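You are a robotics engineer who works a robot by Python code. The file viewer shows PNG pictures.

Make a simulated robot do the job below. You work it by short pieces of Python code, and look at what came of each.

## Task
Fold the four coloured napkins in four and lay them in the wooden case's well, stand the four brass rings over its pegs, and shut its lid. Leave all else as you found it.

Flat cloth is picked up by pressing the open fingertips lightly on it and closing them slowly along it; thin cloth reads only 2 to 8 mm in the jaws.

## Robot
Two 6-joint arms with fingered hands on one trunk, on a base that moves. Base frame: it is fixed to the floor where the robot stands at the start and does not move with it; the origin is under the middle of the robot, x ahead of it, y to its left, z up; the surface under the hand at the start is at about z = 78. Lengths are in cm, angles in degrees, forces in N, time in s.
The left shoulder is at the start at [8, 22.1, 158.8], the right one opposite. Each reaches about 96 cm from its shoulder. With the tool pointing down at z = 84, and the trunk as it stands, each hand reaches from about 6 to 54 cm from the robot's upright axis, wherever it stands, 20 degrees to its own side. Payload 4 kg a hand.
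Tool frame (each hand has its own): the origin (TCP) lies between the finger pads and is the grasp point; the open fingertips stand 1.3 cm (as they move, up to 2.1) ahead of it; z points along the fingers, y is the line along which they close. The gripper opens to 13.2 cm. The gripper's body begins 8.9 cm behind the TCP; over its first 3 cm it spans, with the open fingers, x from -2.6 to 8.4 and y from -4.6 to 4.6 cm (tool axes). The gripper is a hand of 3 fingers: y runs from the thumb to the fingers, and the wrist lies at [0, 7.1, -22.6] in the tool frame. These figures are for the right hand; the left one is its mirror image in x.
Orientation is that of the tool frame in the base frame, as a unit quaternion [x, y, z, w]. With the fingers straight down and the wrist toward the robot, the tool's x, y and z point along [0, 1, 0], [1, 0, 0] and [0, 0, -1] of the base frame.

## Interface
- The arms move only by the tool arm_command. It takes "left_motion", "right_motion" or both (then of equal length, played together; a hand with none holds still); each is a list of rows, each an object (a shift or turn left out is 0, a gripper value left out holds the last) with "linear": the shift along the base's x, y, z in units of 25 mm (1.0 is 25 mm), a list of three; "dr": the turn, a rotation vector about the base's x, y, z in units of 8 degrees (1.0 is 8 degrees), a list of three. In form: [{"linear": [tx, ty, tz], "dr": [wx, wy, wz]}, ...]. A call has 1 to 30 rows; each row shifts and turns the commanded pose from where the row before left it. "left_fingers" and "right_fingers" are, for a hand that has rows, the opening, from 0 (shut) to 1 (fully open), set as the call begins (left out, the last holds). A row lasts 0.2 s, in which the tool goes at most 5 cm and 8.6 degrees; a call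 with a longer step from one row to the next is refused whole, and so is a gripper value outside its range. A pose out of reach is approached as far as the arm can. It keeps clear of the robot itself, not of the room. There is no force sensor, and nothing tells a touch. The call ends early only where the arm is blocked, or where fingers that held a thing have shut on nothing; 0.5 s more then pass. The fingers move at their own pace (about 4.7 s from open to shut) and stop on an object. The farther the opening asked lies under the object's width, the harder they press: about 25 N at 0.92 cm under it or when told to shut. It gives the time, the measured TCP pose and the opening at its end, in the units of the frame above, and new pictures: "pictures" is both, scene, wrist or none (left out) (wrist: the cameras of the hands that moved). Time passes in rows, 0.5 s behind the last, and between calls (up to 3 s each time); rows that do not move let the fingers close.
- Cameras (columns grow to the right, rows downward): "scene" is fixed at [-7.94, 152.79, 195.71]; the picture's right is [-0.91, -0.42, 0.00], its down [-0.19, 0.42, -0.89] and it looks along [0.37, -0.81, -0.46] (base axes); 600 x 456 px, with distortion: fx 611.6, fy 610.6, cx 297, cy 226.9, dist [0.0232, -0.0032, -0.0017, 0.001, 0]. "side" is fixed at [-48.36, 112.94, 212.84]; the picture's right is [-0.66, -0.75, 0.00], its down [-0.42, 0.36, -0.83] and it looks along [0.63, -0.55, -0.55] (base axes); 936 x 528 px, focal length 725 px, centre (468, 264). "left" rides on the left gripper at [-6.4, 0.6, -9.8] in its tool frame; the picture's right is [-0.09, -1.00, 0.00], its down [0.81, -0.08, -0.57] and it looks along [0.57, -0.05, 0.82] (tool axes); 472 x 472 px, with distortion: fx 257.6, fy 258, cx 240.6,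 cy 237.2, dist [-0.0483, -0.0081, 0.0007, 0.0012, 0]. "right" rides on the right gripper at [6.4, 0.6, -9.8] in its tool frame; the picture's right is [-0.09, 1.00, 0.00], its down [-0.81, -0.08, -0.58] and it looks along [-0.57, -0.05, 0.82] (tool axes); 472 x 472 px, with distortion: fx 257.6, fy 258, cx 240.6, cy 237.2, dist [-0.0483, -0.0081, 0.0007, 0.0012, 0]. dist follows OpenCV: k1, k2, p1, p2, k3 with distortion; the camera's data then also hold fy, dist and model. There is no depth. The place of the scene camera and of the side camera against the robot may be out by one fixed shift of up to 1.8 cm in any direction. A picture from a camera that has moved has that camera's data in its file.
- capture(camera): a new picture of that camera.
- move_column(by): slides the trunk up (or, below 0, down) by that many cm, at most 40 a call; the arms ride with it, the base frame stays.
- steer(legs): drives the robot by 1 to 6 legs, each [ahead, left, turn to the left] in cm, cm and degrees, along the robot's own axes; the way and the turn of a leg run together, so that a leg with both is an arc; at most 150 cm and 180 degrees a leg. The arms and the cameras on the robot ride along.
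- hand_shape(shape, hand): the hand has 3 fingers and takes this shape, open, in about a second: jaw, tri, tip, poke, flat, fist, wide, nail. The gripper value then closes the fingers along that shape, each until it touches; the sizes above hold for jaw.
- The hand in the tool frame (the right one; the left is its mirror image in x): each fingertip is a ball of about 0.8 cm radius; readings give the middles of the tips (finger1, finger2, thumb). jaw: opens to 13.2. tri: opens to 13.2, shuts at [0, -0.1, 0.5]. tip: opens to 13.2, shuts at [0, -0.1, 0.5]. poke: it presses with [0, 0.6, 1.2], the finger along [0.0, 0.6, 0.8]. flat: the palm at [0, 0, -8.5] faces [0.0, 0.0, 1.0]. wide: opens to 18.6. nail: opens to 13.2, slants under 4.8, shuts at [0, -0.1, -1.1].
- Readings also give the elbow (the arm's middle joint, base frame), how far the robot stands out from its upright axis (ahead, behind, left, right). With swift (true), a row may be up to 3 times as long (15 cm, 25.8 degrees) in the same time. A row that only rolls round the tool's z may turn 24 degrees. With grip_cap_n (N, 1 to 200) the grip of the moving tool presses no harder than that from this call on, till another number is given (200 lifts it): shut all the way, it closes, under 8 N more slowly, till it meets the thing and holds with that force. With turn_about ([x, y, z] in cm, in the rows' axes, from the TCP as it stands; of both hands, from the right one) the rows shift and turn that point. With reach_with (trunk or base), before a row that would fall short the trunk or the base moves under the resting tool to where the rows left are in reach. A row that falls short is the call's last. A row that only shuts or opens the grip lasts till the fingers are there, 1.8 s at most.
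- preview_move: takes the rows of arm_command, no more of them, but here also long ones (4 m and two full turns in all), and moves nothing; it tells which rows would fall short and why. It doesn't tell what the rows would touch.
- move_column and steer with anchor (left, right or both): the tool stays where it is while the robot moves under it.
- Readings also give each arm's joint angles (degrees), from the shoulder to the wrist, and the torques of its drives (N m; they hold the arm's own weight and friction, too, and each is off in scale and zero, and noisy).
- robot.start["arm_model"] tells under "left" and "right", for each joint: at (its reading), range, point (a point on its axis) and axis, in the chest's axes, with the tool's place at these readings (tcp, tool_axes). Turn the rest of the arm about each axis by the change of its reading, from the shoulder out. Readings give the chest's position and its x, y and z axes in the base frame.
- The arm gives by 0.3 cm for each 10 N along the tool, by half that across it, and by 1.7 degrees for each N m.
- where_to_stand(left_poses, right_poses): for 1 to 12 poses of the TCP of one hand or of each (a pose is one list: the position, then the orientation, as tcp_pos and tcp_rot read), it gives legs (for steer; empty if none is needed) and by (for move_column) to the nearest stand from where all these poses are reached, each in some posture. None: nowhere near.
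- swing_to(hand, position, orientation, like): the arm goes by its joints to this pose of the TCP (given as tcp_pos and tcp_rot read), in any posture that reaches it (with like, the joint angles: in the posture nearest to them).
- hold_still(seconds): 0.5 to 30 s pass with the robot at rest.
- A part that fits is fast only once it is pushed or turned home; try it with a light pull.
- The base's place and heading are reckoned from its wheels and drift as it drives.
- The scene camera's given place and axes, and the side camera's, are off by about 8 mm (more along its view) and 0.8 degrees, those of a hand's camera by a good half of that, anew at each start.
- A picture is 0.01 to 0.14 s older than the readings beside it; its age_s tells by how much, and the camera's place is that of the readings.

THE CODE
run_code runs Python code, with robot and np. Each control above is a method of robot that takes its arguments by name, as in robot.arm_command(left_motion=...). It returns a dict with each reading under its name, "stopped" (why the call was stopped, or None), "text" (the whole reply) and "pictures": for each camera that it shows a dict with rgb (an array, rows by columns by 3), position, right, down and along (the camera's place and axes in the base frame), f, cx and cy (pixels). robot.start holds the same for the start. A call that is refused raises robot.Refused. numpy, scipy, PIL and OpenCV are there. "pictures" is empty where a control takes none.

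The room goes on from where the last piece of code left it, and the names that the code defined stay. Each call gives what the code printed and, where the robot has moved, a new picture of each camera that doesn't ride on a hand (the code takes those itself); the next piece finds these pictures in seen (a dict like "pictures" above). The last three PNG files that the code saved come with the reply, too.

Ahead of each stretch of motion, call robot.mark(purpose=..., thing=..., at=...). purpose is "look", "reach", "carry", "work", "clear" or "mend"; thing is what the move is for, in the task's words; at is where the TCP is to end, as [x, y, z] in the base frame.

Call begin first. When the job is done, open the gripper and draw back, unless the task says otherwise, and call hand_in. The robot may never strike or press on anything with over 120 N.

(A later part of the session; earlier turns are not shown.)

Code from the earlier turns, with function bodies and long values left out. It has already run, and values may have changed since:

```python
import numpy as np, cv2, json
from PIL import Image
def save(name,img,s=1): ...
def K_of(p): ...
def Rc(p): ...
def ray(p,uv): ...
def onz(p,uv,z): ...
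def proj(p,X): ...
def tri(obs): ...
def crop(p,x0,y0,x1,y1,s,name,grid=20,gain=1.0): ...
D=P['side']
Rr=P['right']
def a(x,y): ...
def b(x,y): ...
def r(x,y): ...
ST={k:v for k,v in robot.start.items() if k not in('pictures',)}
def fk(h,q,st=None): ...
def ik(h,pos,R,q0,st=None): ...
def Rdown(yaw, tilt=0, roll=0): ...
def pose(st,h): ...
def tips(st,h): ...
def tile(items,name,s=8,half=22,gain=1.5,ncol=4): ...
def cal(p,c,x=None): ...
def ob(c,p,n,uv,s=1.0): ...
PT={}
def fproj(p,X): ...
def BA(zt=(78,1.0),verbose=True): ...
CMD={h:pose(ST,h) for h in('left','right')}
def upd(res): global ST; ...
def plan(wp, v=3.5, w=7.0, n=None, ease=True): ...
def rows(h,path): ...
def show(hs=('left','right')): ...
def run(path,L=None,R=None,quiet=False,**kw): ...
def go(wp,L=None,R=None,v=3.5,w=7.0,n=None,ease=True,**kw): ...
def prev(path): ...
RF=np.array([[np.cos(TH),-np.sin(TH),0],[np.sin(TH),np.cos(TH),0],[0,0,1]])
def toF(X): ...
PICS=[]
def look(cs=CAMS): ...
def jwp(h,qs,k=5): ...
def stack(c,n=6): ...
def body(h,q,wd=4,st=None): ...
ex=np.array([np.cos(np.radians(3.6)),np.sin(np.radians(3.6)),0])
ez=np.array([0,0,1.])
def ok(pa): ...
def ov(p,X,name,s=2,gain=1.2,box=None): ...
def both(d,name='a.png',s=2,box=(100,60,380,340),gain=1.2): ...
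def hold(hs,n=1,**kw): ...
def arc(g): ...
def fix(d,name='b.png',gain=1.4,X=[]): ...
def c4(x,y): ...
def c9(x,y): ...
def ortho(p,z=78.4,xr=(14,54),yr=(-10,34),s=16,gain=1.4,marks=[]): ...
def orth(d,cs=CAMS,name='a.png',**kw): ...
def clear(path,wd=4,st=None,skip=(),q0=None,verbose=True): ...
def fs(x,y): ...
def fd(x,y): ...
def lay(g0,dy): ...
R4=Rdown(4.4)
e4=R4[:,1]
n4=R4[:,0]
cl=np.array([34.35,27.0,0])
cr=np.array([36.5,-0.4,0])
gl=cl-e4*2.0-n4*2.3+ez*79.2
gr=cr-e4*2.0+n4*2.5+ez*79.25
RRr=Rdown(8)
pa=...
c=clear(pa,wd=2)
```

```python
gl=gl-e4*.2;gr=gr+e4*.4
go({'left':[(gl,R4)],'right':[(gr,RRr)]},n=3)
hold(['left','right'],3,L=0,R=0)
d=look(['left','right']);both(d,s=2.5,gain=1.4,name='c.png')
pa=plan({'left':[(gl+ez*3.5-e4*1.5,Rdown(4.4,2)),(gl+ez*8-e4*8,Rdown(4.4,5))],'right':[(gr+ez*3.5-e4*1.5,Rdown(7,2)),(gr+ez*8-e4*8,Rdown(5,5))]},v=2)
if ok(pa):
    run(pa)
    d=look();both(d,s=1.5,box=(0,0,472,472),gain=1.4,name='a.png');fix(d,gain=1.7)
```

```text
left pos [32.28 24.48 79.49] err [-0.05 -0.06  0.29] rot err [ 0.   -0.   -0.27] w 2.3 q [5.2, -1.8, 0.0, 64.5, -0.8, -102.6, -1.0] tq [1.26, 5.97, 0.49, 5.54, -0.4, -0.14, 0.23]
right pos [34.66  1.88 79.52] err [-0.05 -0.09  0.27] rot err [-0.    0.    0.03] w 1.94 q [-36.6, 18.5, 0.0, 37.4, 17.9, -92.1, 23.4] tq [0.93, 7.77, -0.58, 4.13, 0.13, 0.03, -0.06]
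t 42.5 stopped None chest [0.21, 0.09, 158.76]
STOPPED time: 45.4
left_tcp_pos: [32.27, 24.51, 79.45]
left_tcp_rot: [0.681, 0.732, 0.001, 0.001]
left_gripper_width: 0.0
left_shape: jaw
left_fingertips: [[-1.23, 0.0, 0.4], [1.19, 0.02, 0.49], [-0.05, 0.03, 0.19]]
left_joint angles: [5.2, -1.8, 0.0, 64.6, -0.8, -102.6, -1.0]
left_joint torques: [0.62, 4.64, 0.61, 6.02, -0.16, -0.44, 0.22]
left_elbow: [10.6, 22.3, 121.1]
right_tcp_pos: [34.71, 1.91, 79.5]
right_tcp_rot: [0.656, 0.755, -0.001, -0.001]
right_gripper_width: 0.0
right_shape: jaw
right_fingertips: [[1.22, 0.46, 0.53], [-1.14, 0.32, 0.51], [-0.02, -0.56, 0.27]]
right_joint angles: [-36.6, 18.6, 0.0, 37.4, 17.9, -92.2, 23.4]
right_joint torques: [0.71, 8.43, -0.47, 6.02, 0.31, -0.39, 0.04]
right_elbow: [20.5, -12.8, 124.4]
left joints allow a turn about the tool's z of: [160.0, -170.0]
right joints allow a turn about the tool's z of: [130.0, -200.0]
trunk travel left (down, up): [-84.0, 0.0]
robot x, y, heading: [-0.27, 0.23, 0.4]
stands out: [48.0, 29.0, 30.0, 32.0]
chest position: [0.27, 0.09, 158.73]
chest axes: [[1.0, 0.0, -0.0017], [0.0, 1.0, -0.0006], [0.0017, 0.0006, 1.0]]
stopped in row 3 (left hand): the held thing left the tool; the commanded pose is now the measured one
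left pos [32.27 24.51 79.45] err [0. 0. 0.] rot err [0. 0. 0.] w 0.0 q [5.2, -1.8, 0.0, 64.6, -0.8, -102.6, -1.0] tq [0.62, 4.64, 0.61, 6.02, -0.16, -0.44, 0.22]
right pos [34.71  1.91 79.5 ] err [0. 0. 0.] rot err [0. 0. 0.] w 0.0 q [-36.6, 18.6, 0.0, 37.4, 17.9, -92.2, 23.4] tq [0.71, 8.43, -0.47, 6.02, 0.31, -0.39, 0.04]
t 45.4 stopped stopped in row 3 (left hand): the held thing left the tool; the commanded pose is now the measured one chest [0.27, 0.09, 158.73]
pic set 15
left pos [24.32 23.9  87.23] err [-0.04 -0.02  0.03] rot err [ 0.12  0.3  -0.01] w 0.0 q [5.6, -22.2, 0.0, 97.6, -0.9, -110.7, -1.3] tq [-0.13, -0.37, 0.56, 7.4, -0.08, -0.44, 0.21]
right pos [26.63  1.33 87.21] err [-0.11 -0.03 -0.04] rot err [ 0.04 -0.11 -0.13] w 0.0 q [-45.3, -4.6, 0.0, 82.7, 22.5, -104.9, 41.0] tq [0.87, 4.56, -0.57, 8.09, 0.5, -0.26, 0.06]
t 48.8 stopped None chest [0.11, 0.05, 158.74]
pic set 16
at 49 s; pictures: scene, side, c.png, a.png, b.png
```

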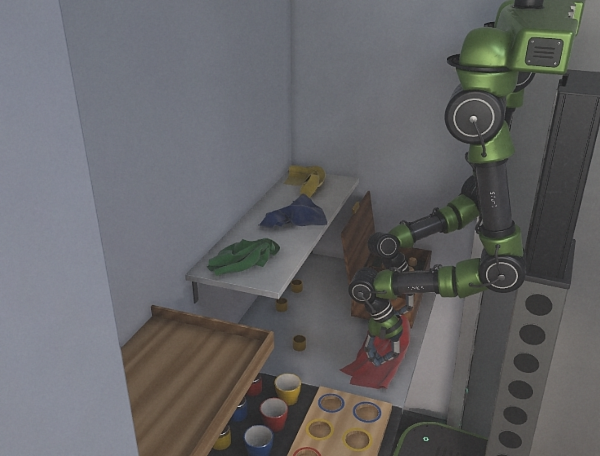

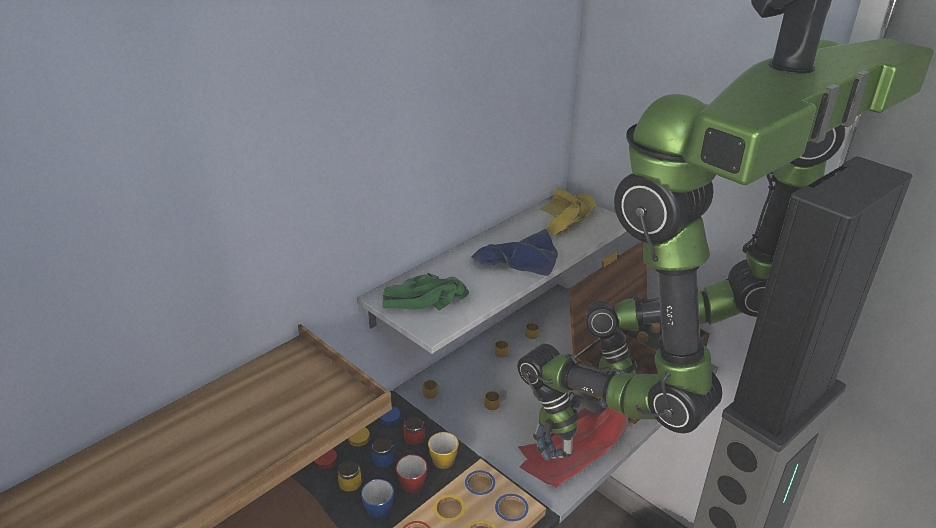

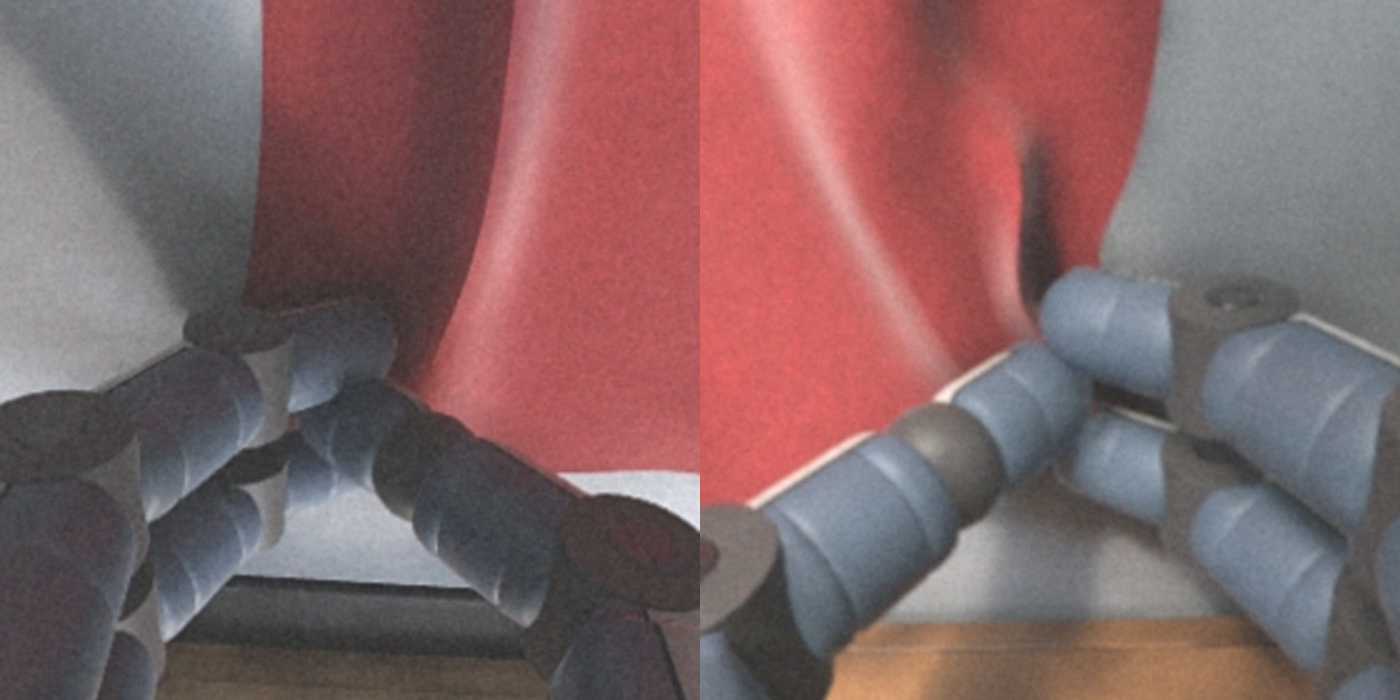

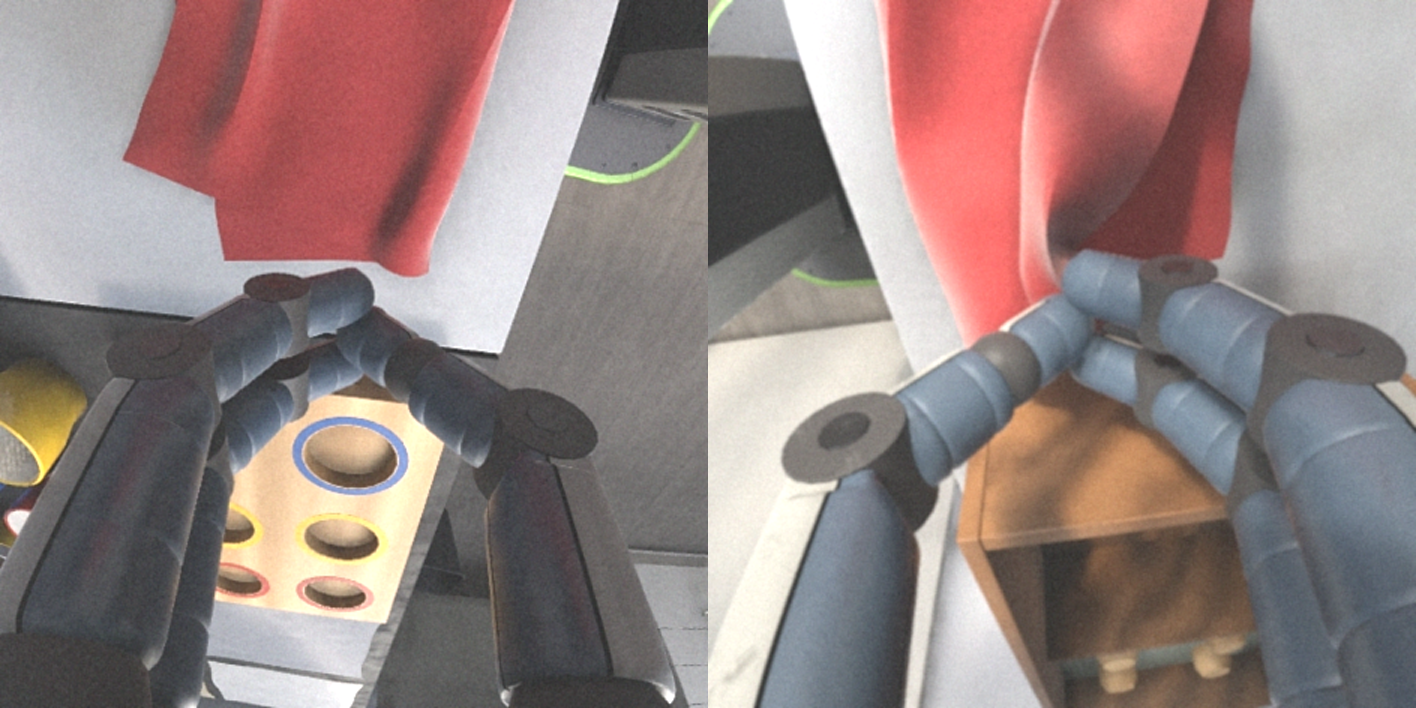

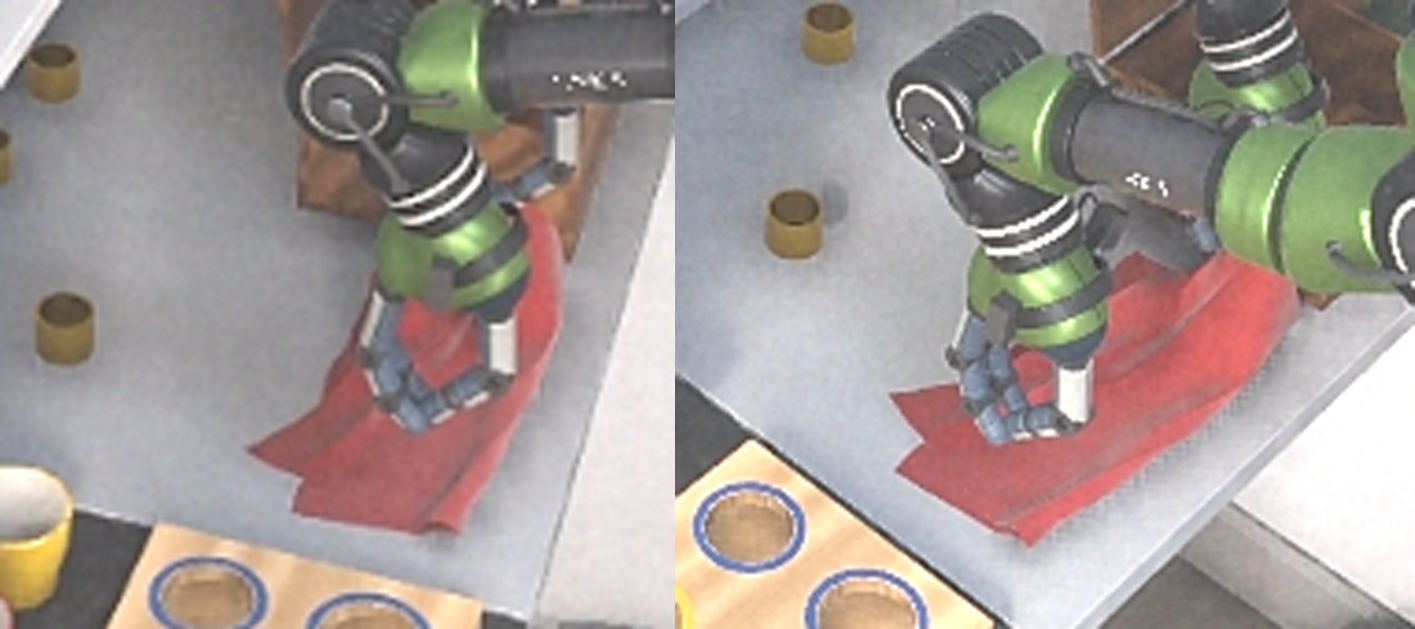

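```python
print(ST['left_fingertips'],ST['right_fingertips'])
orth(PICS[-1],xr=(14,44))
```

```text
[[-1.25, 0.33, 0.38], [1.2, 0.29, 0.41], [0.0, -0.3, 0.19]] [[1.22, 0.46, 0.53], [-1.14, 0.32, 0.51], [-0.02, -0.56, 0.27]]
at 49 s; pictures: a.png
```

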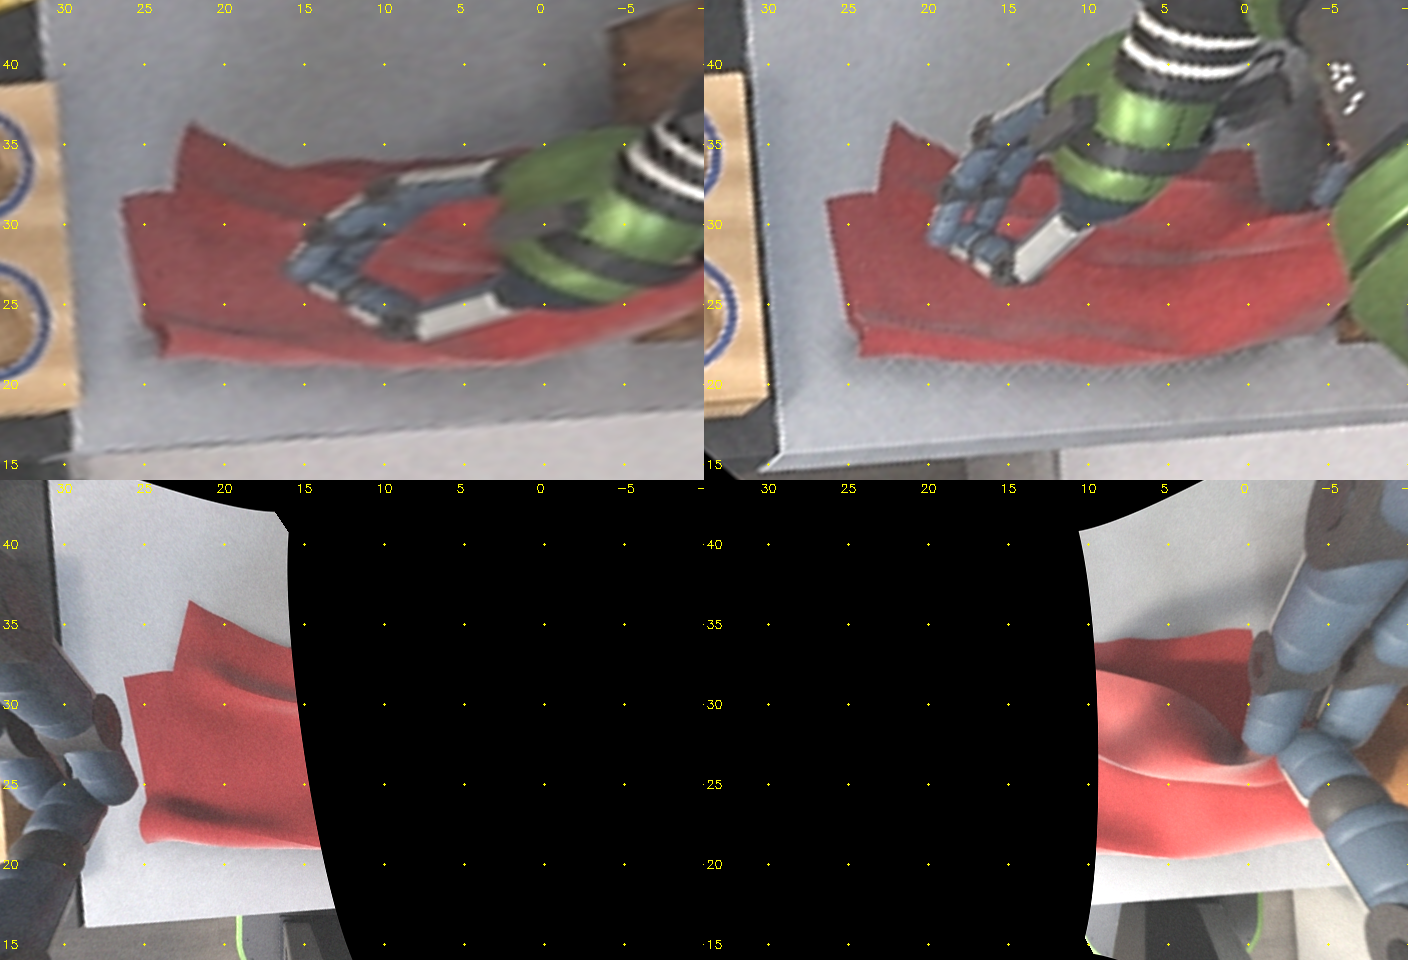

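```python
Rl=Rdown(-17,-1.0);el=Rdown(-17)[:,1]
gl=np.array([35.25,19.9,79.15])-el*2.95
pa=plan({'left':[(gl+ez*4.5-el*2,Rdown(-12)),(gl+ez*1.8,Rl)]},v=2.5)
c=clear(pa,wd=3);print(c)
def landing(hs,name='a.png',z=78.3,gain=1.4,d=None):
    d=d or look(hs);ims=[]
    for h in hs:
        t2=tips(ST,h);t2[:,2]=z
        ims.append(ov(cal(d[h],h),t2,None,2.5,gain,(100,60,380,340)))
    Image.fromarray(np.hstack(ims)).save(name);return d
if ok(pa) and c>1:
    run(pa,L=2.8); d=landing(['left'])
```

```text
left 6 rows ikerr 0.0 qend [  -6.   -2.    0.   67.   -7. -106.  -10.] maxdq 7.0 {}
between arms (4.4, 'cam', 'cam', 2)
4.4
left pos [32.35 20.7  80.98] err [-0.08 -0.06  0.03] rot err [0.04 0.14 0.01] w 3.02 q [-6.6, -2.6, 0.0, 68.0, -7.2, -105.9, -9.8] tq [0.08, 6.74, 0.59, 6.12, -0.16, -0.38, 0.22]
t 50.6 stopped None chest [0.19, 0.05, 158.74]
pic set 17
at 51 s; pictures: scene, side, a.png
```

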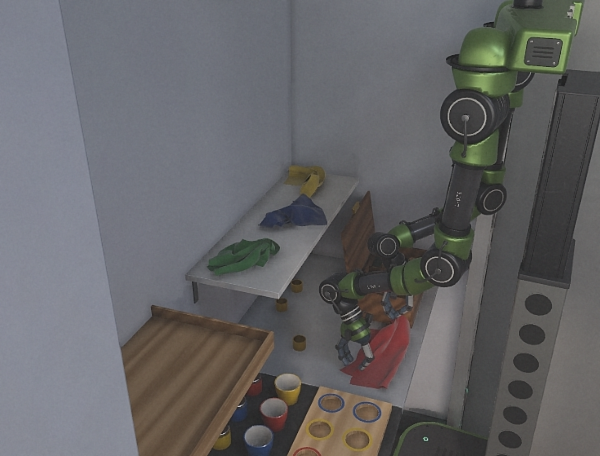

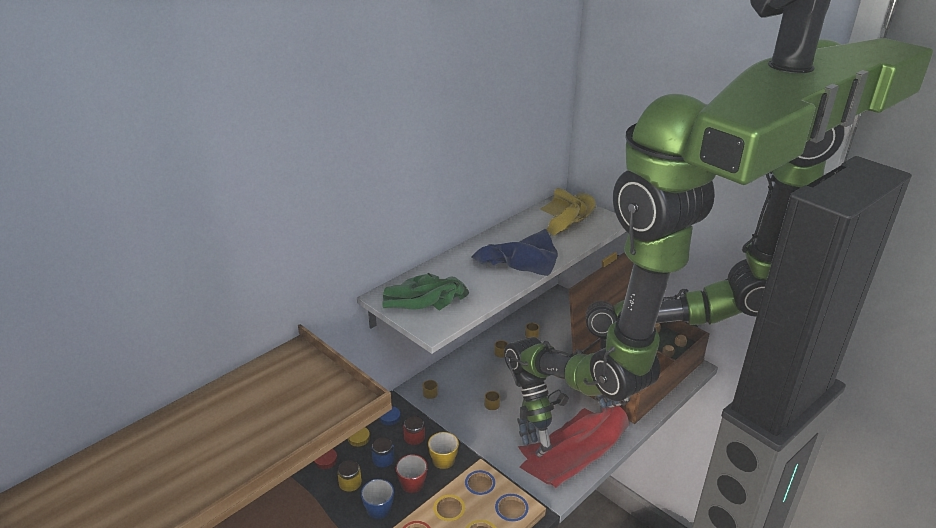

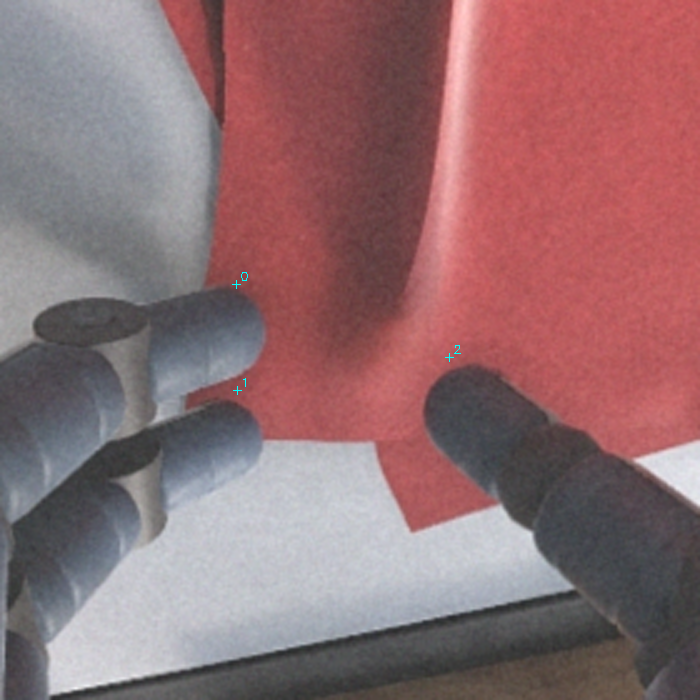

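```python
go({'left':[(gl,Rl)]},n=3)
res=hold(['left'],4,L=0,grip_cap_n=14)
print(ST['left_fingertips'])
d=look(['left']);ov(d['left'],[],'a.png',2.5,1.4,(100,60,380,340));
```

```text
left pos [32.55 20.7  79.43] err [ 0.12 -0.06  0.28] rot err [ 0.06 -0.27  0.01] w 3.02 q [-6.5, -0.9, 0.0, 63.1, -7.1, -102.4, -9.5] tq [0.68, 2.99, 0.85, 4.01, -0.11, -0.14, 0.15]
t 51.8 stopped None chest [0.13, 0.01, 158.75]
left pos [32.43 20.74 79.23] err [ 0.   -0.02  0.08] rot err [0.04 0.14 0.01] w 1.01 q [-6.5, -0.7, 0.0, 62.5, -7.1, -102.3, -9.4] tq [0.63, 5.15, 0.61, 5.56, -0.13, -0.42, 0.17]
t 53.3 stopped None chest [0.19, 0.05, 158.74]
[[-1.12, 0.58, 0.15], [1.21, 0.59, 0.32], [0.02, -0.76, -0.08]]
pic set 18
at 53 s; pictures: scene, side, a.png
```

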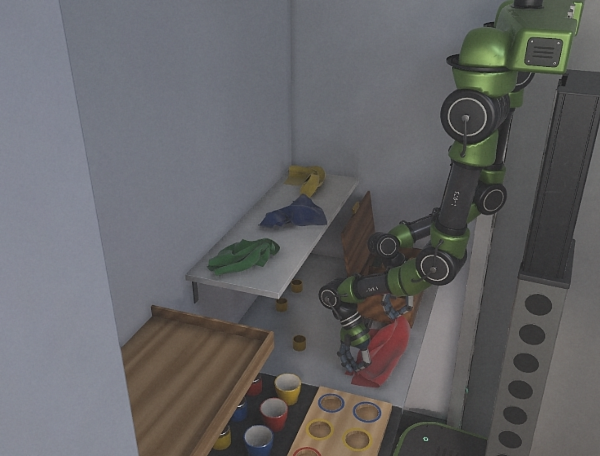

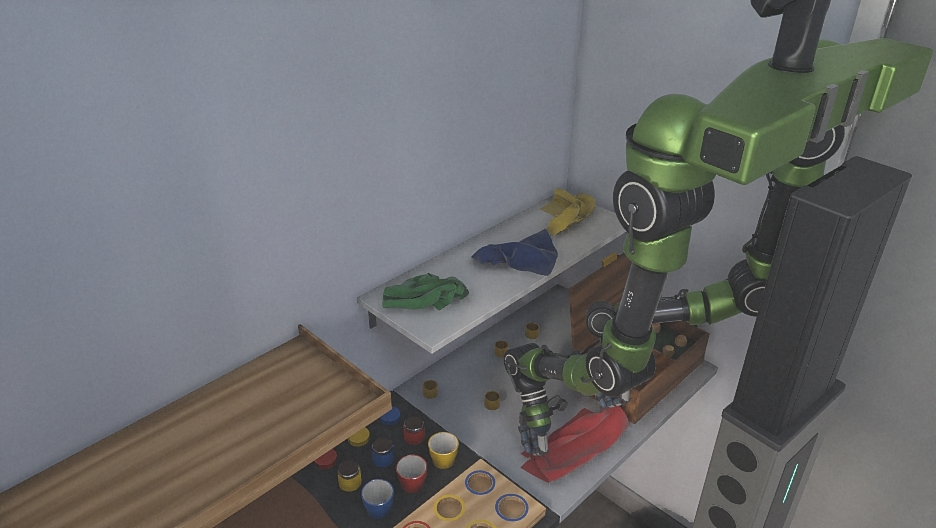

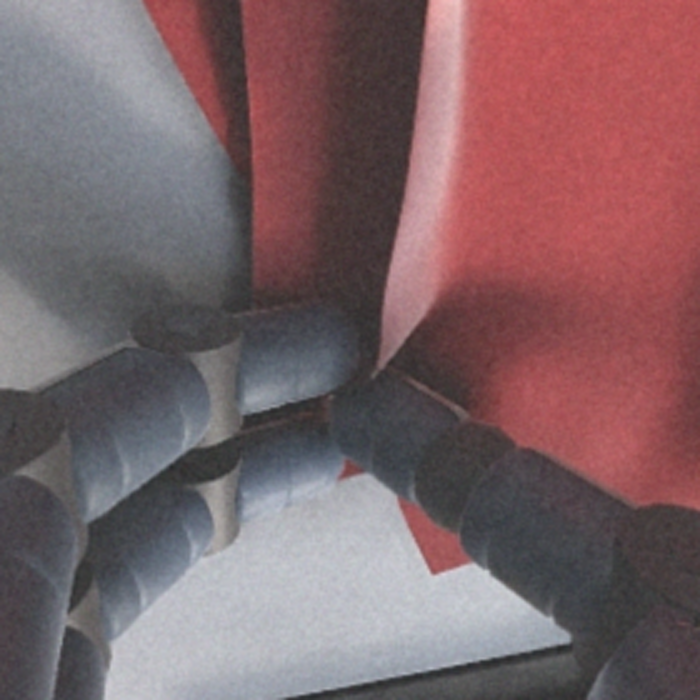

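```python
pa=plan({'left':[(gl+ez*3.5-e4*2+n4*1.0,Rdown(-9,1)),(np.array([22.6,23.6,87.0]),Rdown(4.4,5))],'right':[(np.array([25.8,1.4,87.2]),Rdown(5,5)),(np.array([24.6,1.4,87.0]),Rdown(5,5))]},v=2)
if ok(pa):
    run(pa)
    d=look();both(d,s=1.5,box=(0,0,472,472),gain=1.4,name='a.png');fix(d,gain=1.7);print(ST['left_fingertips'],ST['right_fingertips'])
```

```text
left pos [22.61 23.56 87.  ] err [ 0.01 -0.04  0.  ] rot err [ 0.14 -0.02 -0.18] w 0.68 q [5.2, -24.7, 0.0, 98.9, -0.7, -109.1, -1.0] tq [1.08, -1.24, 0.4, 7.49, -0.33, -0.3, 0.2]
right pos [24.51  1.4  87.01] err [-0.09  0.    0.01] rot err [ 0.04 -0.11 -0.13] w 0.0 q [-48.0, -6.6, 0.0, 84.4, 23.7, -103.6, 43.4] tq [0.79, 3.87, -0.43, 7.62, 0.47, -0.26, 0.01]
t 55.6 stopped None chest [0.08, 0.05, 158.74]
pic set 19
[[-1.17, 0.61, 0.39], [1.21, 0.59, 0.32], [-0.01, -0.57, 0.12]] [[1.22, 0.46, 0.53], [-1.14, 0.32, 0.51], [-0.02, -0.56, 0.27]]
at 56 s; pictures: scene, side, a.png, b.png
```

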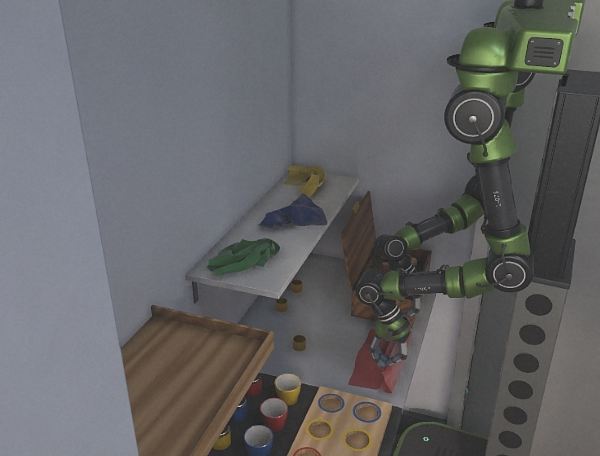

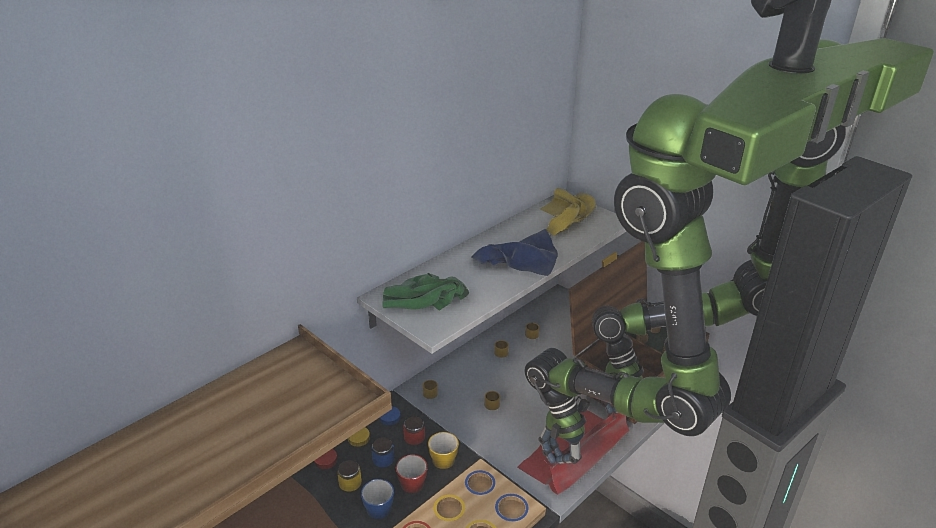

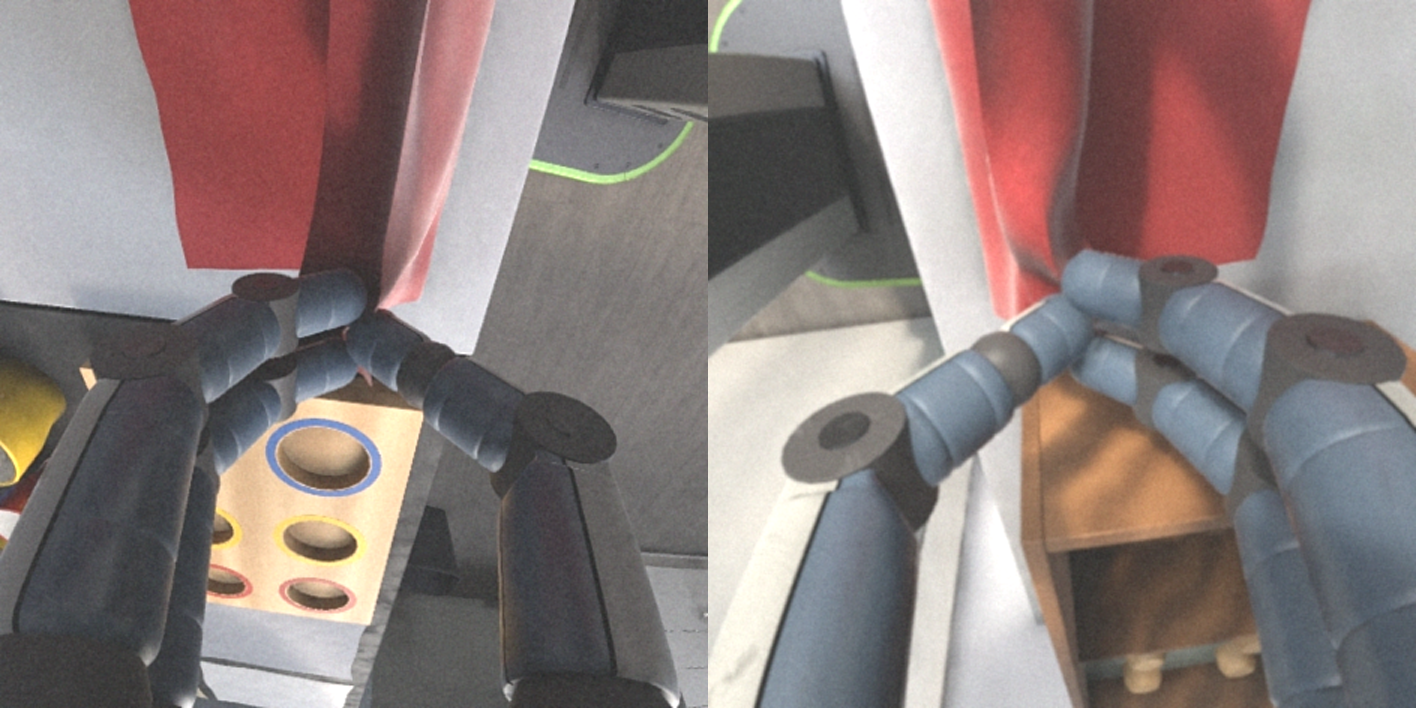

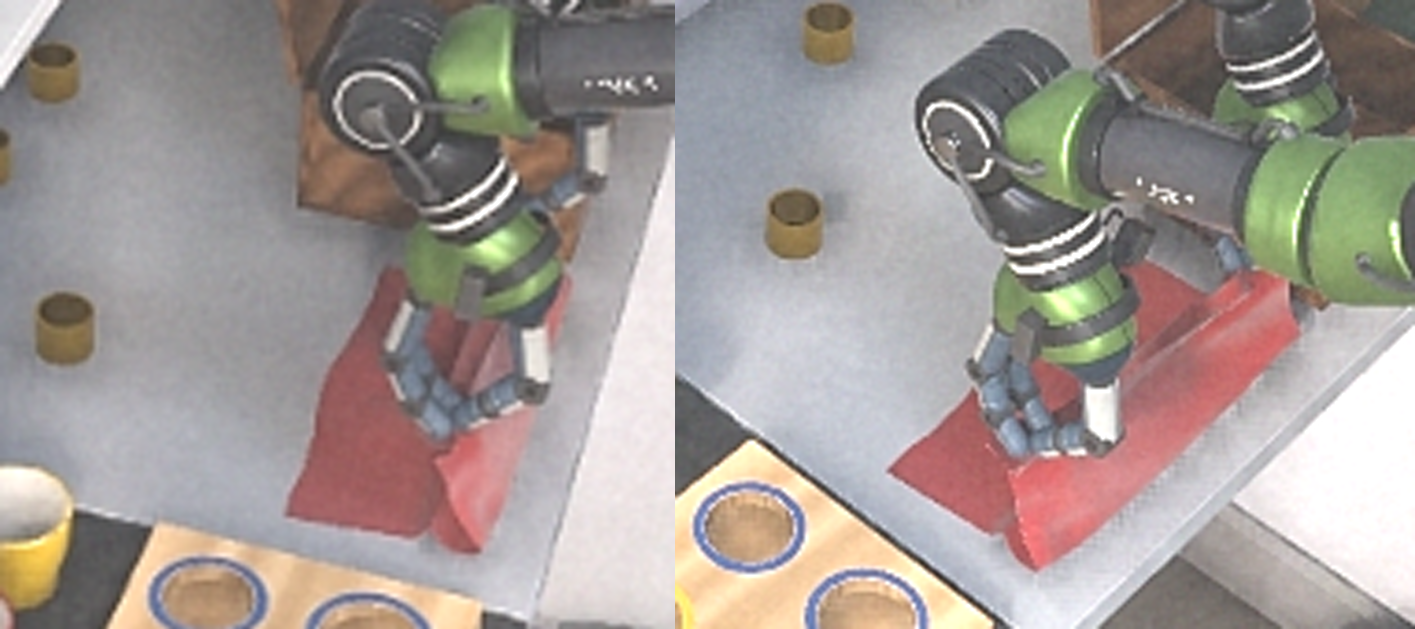

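```python
d=PICS[-1]
fl=onz(cal(d['left'],'left'),(187/1.5-.5,268/1.5-.5),78.2);fr=onz(cal(d['right'],'right'),((1257-708)/1.5-.5,260/1.5-.5),78.2);print(fl,fr)
tl_=fl-e4*3.4-n4*2.3;tr_=fr-e4*2.6+n4*2.4;tl_[2]=79.9;tr_[2]=80.0
print(np.linalg.norm(tl_-tr_))
robot.mark(purpose='work',thing='red napkin, first fold',at=list(map(float,tr_)))
pa=plan({'left':[(tl_-e4*2.2+ez*3.6,Rdown(4.4,3)),(tl_,R4)],'right':[(tr_-e4*2.4+ez*3.6,Rdown(5,3)),(tr_,Rdown(5))]},v=1.6)
c=clear(pa,wd=0)
if ok(pa) and c>1:
    res=run(pa)
    if not res['stopped']:
        robot.mark(purpose='clear',thing='red napkin',at=list(map(float,tr_+ez*4)))
        pa=plan({h:[(CMD[h][0]+ez*4,CMD[h][1])] for h in('left','right')},v=1.5)
        for h in pa: pa[h]=[CMD[h]]*5+pa[h]
        run(pa,L=4.5,R=4.5)
    d=look();both(d,s=1.5,box=(0,0,472,472),gain=1.4,name='c.png');orth(d,xr=(14,44))
```

```text
[32.1  26.79 78.2 ] [34.4  -0.28 78.2 ]
22.484671243162186
left 8 rows ikerr 0.0 qend [   6.   -7.    0.   70.   -1. -104.   -1.] maxdq 5.0 {}
right 8 rows ikerr 0.0 qend [-39.  12.   0.  47.  21. -95.  29.] maxdq 7.0 {'lid_hi': (3.6, 'wrist', 7), 'case': (3.5, 'flange', 7), 'lid_lo': (3.8, 'wrist', 7)}
between arms (5.1, 'cam', 'cam', 0)
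left pos [28.9  24.25 79.9 ] err [0.02 0.02 0.  ] rot err [ 0.25 -0.07 -0.19] w 0.68 q [5.2, -7.5, 0.0, 71.3, -0.9, -103.6, -0.8] tq [1.11, 4.68, 0.72, 6.23, -0.22, -0.39, 0.15]
right pos [31.57  1.95 79.95] err [-0.06  0.03 -0.05] rot err [ 0.25 -0.07 -0.06] w 0.0 q [-38.9, 11.4, 0.0, 49.1, 21.1, -94.7, 29.0] tq [1.32, 7.98, -0.52, 6.07, 0.28, -0.33, -0.03]
t 58.0 stopped None chest [0.26, 0.1, 158.74]
left pos [28.91 24.27 83.88] err [ 0.03  0.04 -0.02] rot err [ 0.25 -0.07 -0.19] w 4.43 q [5.3, -10.7, 0.0, 81.8, -0.9, -110.9, -1.0] tq [1.16, 3.27, 0.6, 7.28, -0.2, -0.53, 0.19]
right pos [31.58  1.96 83.94] err [-0.05  0.04 -0.06] rot err [ 0.17 -0.15 -0.06] w 4.57 q [-38.9, 6.9, 0.0, 62.9, 21.7, -103.3, 32.5] tq [0.72, 7.12, -0.54, 7.28, 0.45, -0.41, 0.05]
t 61.1 stopped None chest [0.23, 0.09, 158.74]
pic set 20
at 61 s; pictures: scene, side, c.png, a.png
```

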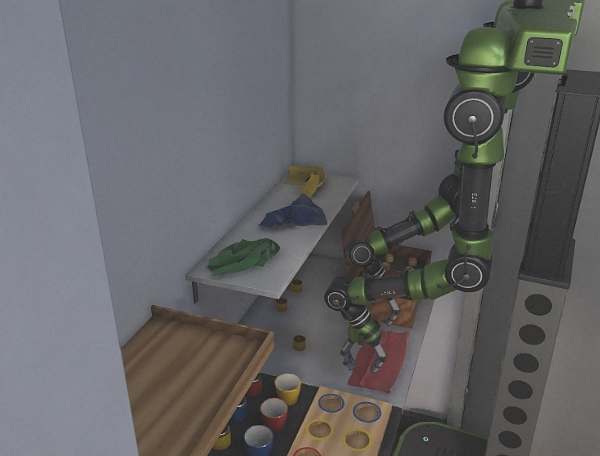

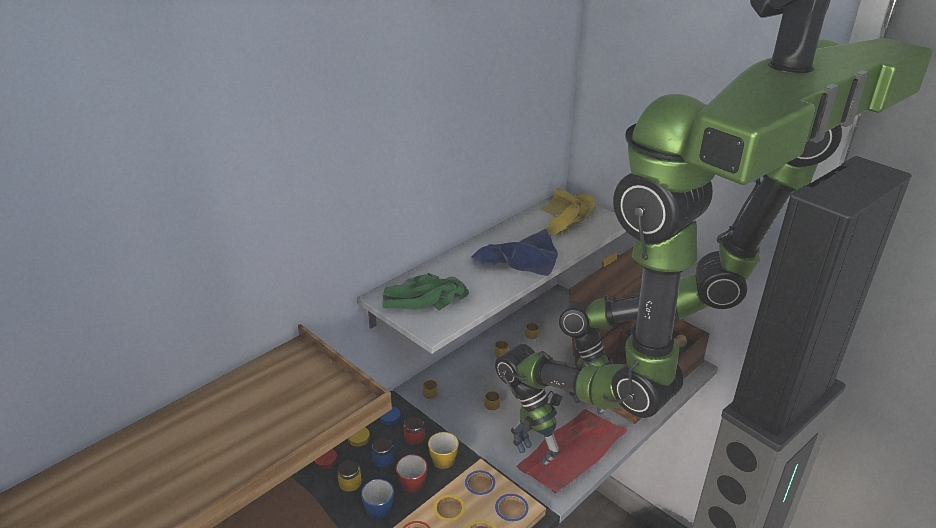

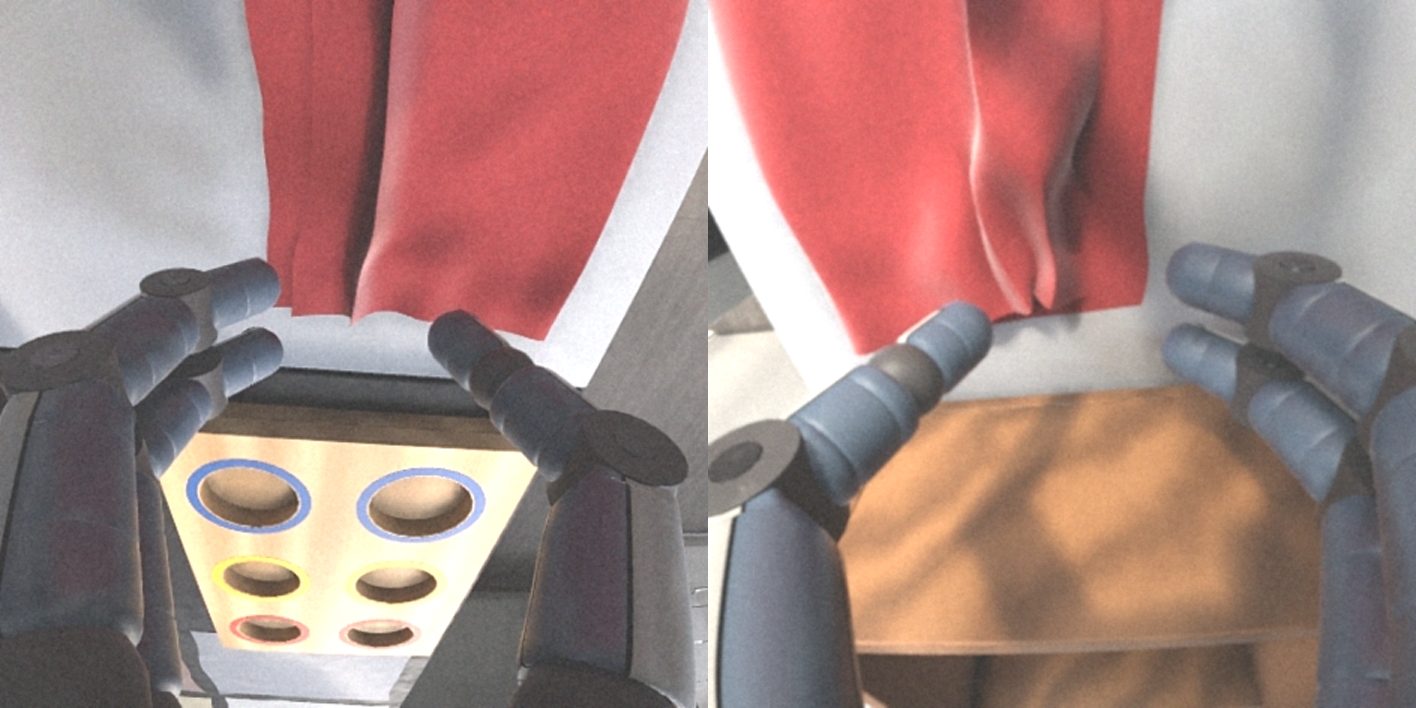

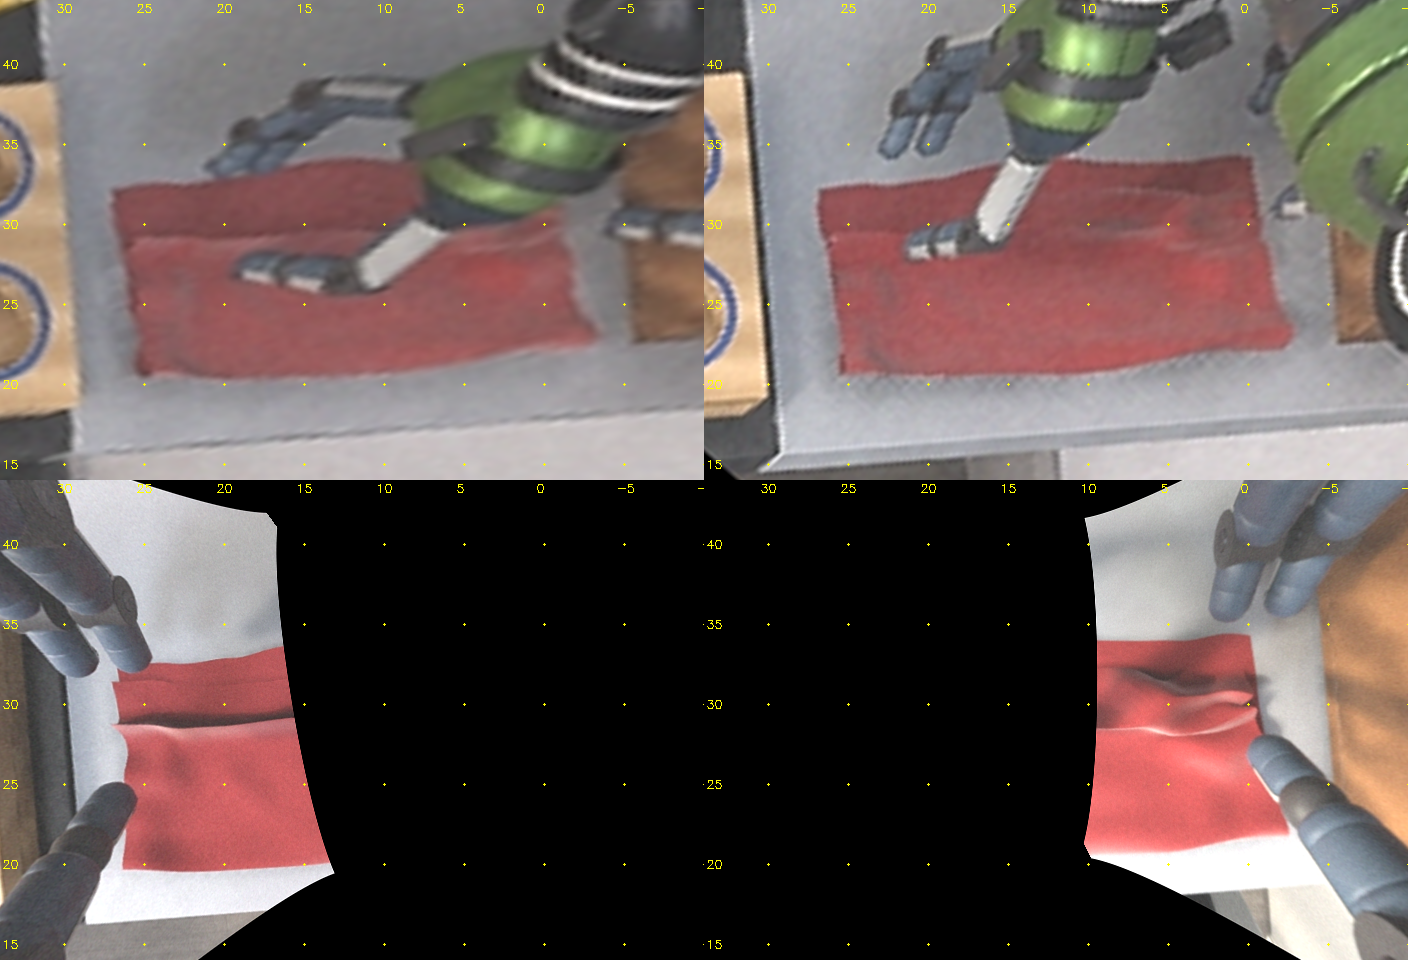

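```python
pr_=stack('right');crop(pr_,120,20,340,260,5,'a.png',gain=1.3,grid=20)
Image.fromarray(ortho(cal(pr_,'right'),z=78.5,xr=(24,37),yr=(-4,10),s=60)).save('b.png')
```

```text
at 61 s; pictures: a.png, b.png
```

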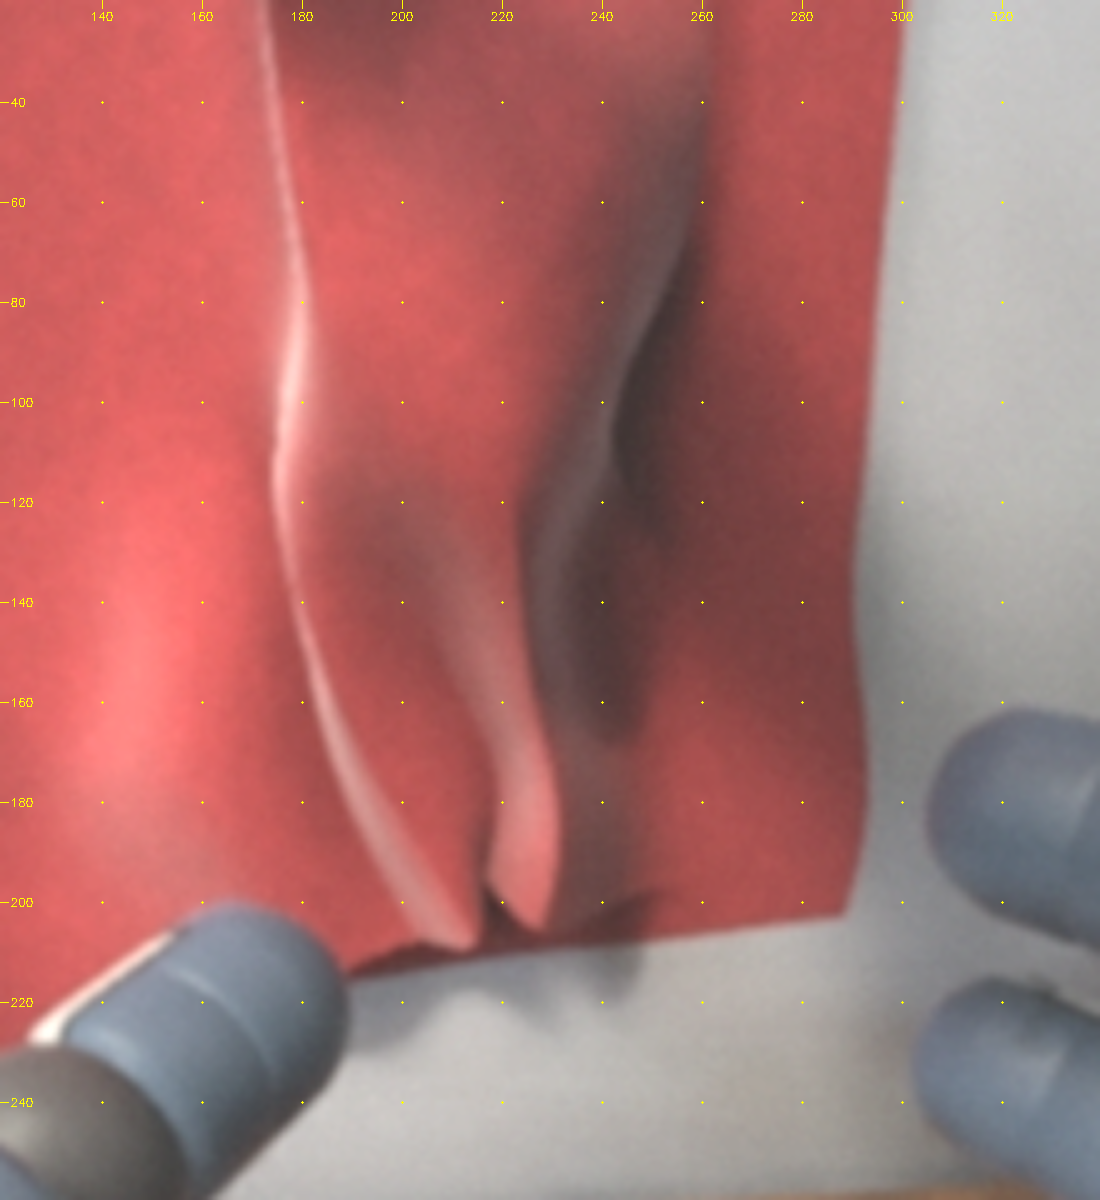

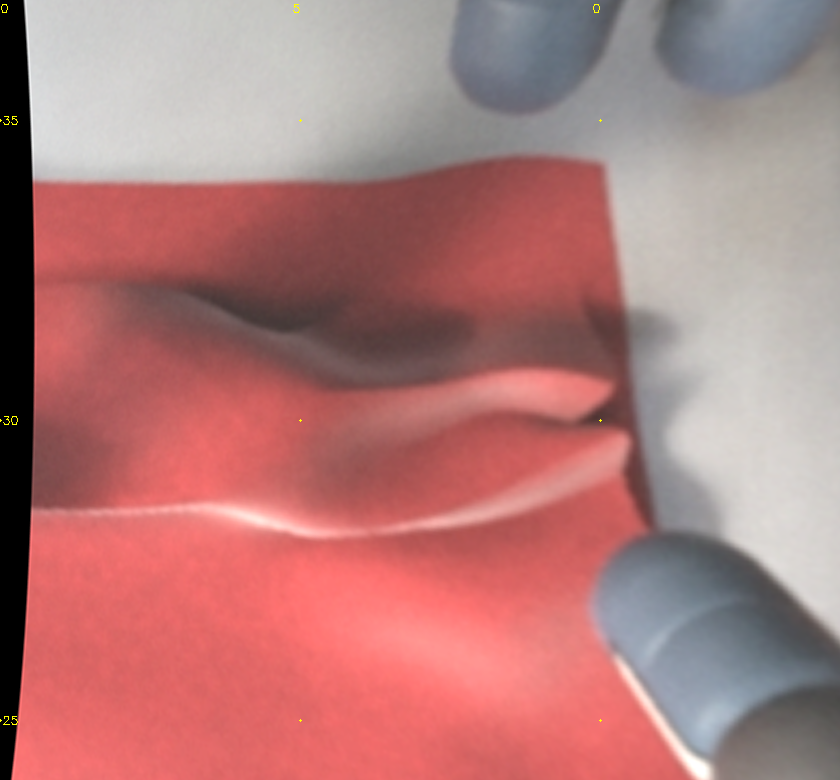

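```python
def ovl(p,segs,name,s=2,gain=1.2,box=None):
    im=ov(p,[],None,s,gain,box);x0,y0=box[:2] if box else (0,0)
    for A,B in segs:
        X=np.linspace(A,B,15);c=(X-p['position'])@Rc(p).T
        m=(c[:,2]>1)&((c[:,0]**2+c[:,1]**2)<2*c[:,2]**2)
        if m.sum()<2: continue
        uv=(proj(p,X[m])-[x0,y0]+.5)*s
        cv2.polylines(im,[uv.round().astype(np.int32)],False,(0,255,255),1)
    if name: Image.fromarray(im).save(name)
    return im
A0=cal(Rr,'right');A1=cal(PICS[0]['right'],'right');A2=cal(PICS[11]['right'],'right');A3=cal(PICS[4]['right'],'right')
def h15(x,y): return ((x-708)/1.5-.5,y/1.5-.5)
for n,obs in {'div top far':[(A0,r(530,325)),(A1,r(665,580)),(A3,h15(1228,620))],
 'div floor far':[(A0,r(447,286)),(A1,r(607,527)),(cal(D,'side'),b(945,607))],
 'div floor near':[(A1,r(433,575)),(A0,r(20,440))],
 'left wall top inner near':[(A1,r(318,427)),(A3,h15(906,567))],
 'div top near':[(A1,r(412,687)),(A2,h15(1003,562)),(A3,h15(975,672))]}.items():
    X,e=tri(obs);print(n,X,toF(X),e)
for n in ['case bot near-left','case bot far-left','case top near right','case top far-left']: print(n,toF(PT[n]))
def F(x,y,z): return RF@np.array([x,y,z],float)
def boxsegs(lo,hi):
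    S_=[]
    for i in range(3):
        for u in(0,1):
            for v in(0,1):
                a_=list(lo);j,k=[m for m in range(3) if m!=i];a_[j]=(lo,hi)[u][j];a_[k]=(lo,hi)[v][k];b_=list(a_);b_[i]=hi[i];S_.append((F(*a_),F(*b_)))
    return S_
sg=boxsegs([23.2,-26.3,79],[41,-8.3,88.5])
Image.fromarray(np.hstack([ovl(A0,sg,None,1.5),ovl(A1,sg,None,1.5)])).save('a.png')
Image.fromarray(np.hstack([ovl(A3,sg,None,1.5),ovl(cal(D,'side'),sg,None,4,1.4,(555,270,732,447))])).save('b.png')
```

```text
div top far [ 43.03 -23.2   86.27] [ 41.31 -26.15  86.27] [0.09, 0.13, 0.08]
div floor far [ 42.33 -22.81  80.73] [ 40.64 -25.71  80.73] [0.09, 0.47, 0.42]
div floor near [ 27.29 -22.36  82.45] [ 25.66 -24.21  82.45] [1.69, 1.69]
left wall top inner near [24.72 -7.54 87.19] [24.13 -9.25 87.19] [1.16, 1.16]
div top near [ 25.44 -25.09  86.38] [ 23.63 -26.81  86.38] [0.06, 0.12, 0.17]
case bot near-left [22.12 -7.28 78.25]
case bot far-left [41.99 -7.14 78.25]
case top near right [ 22.49 -41.05  88.5 ]
case top far-left [41.73 -6.84 88.62]
at 61 s; pictures: a.png, b.png
```

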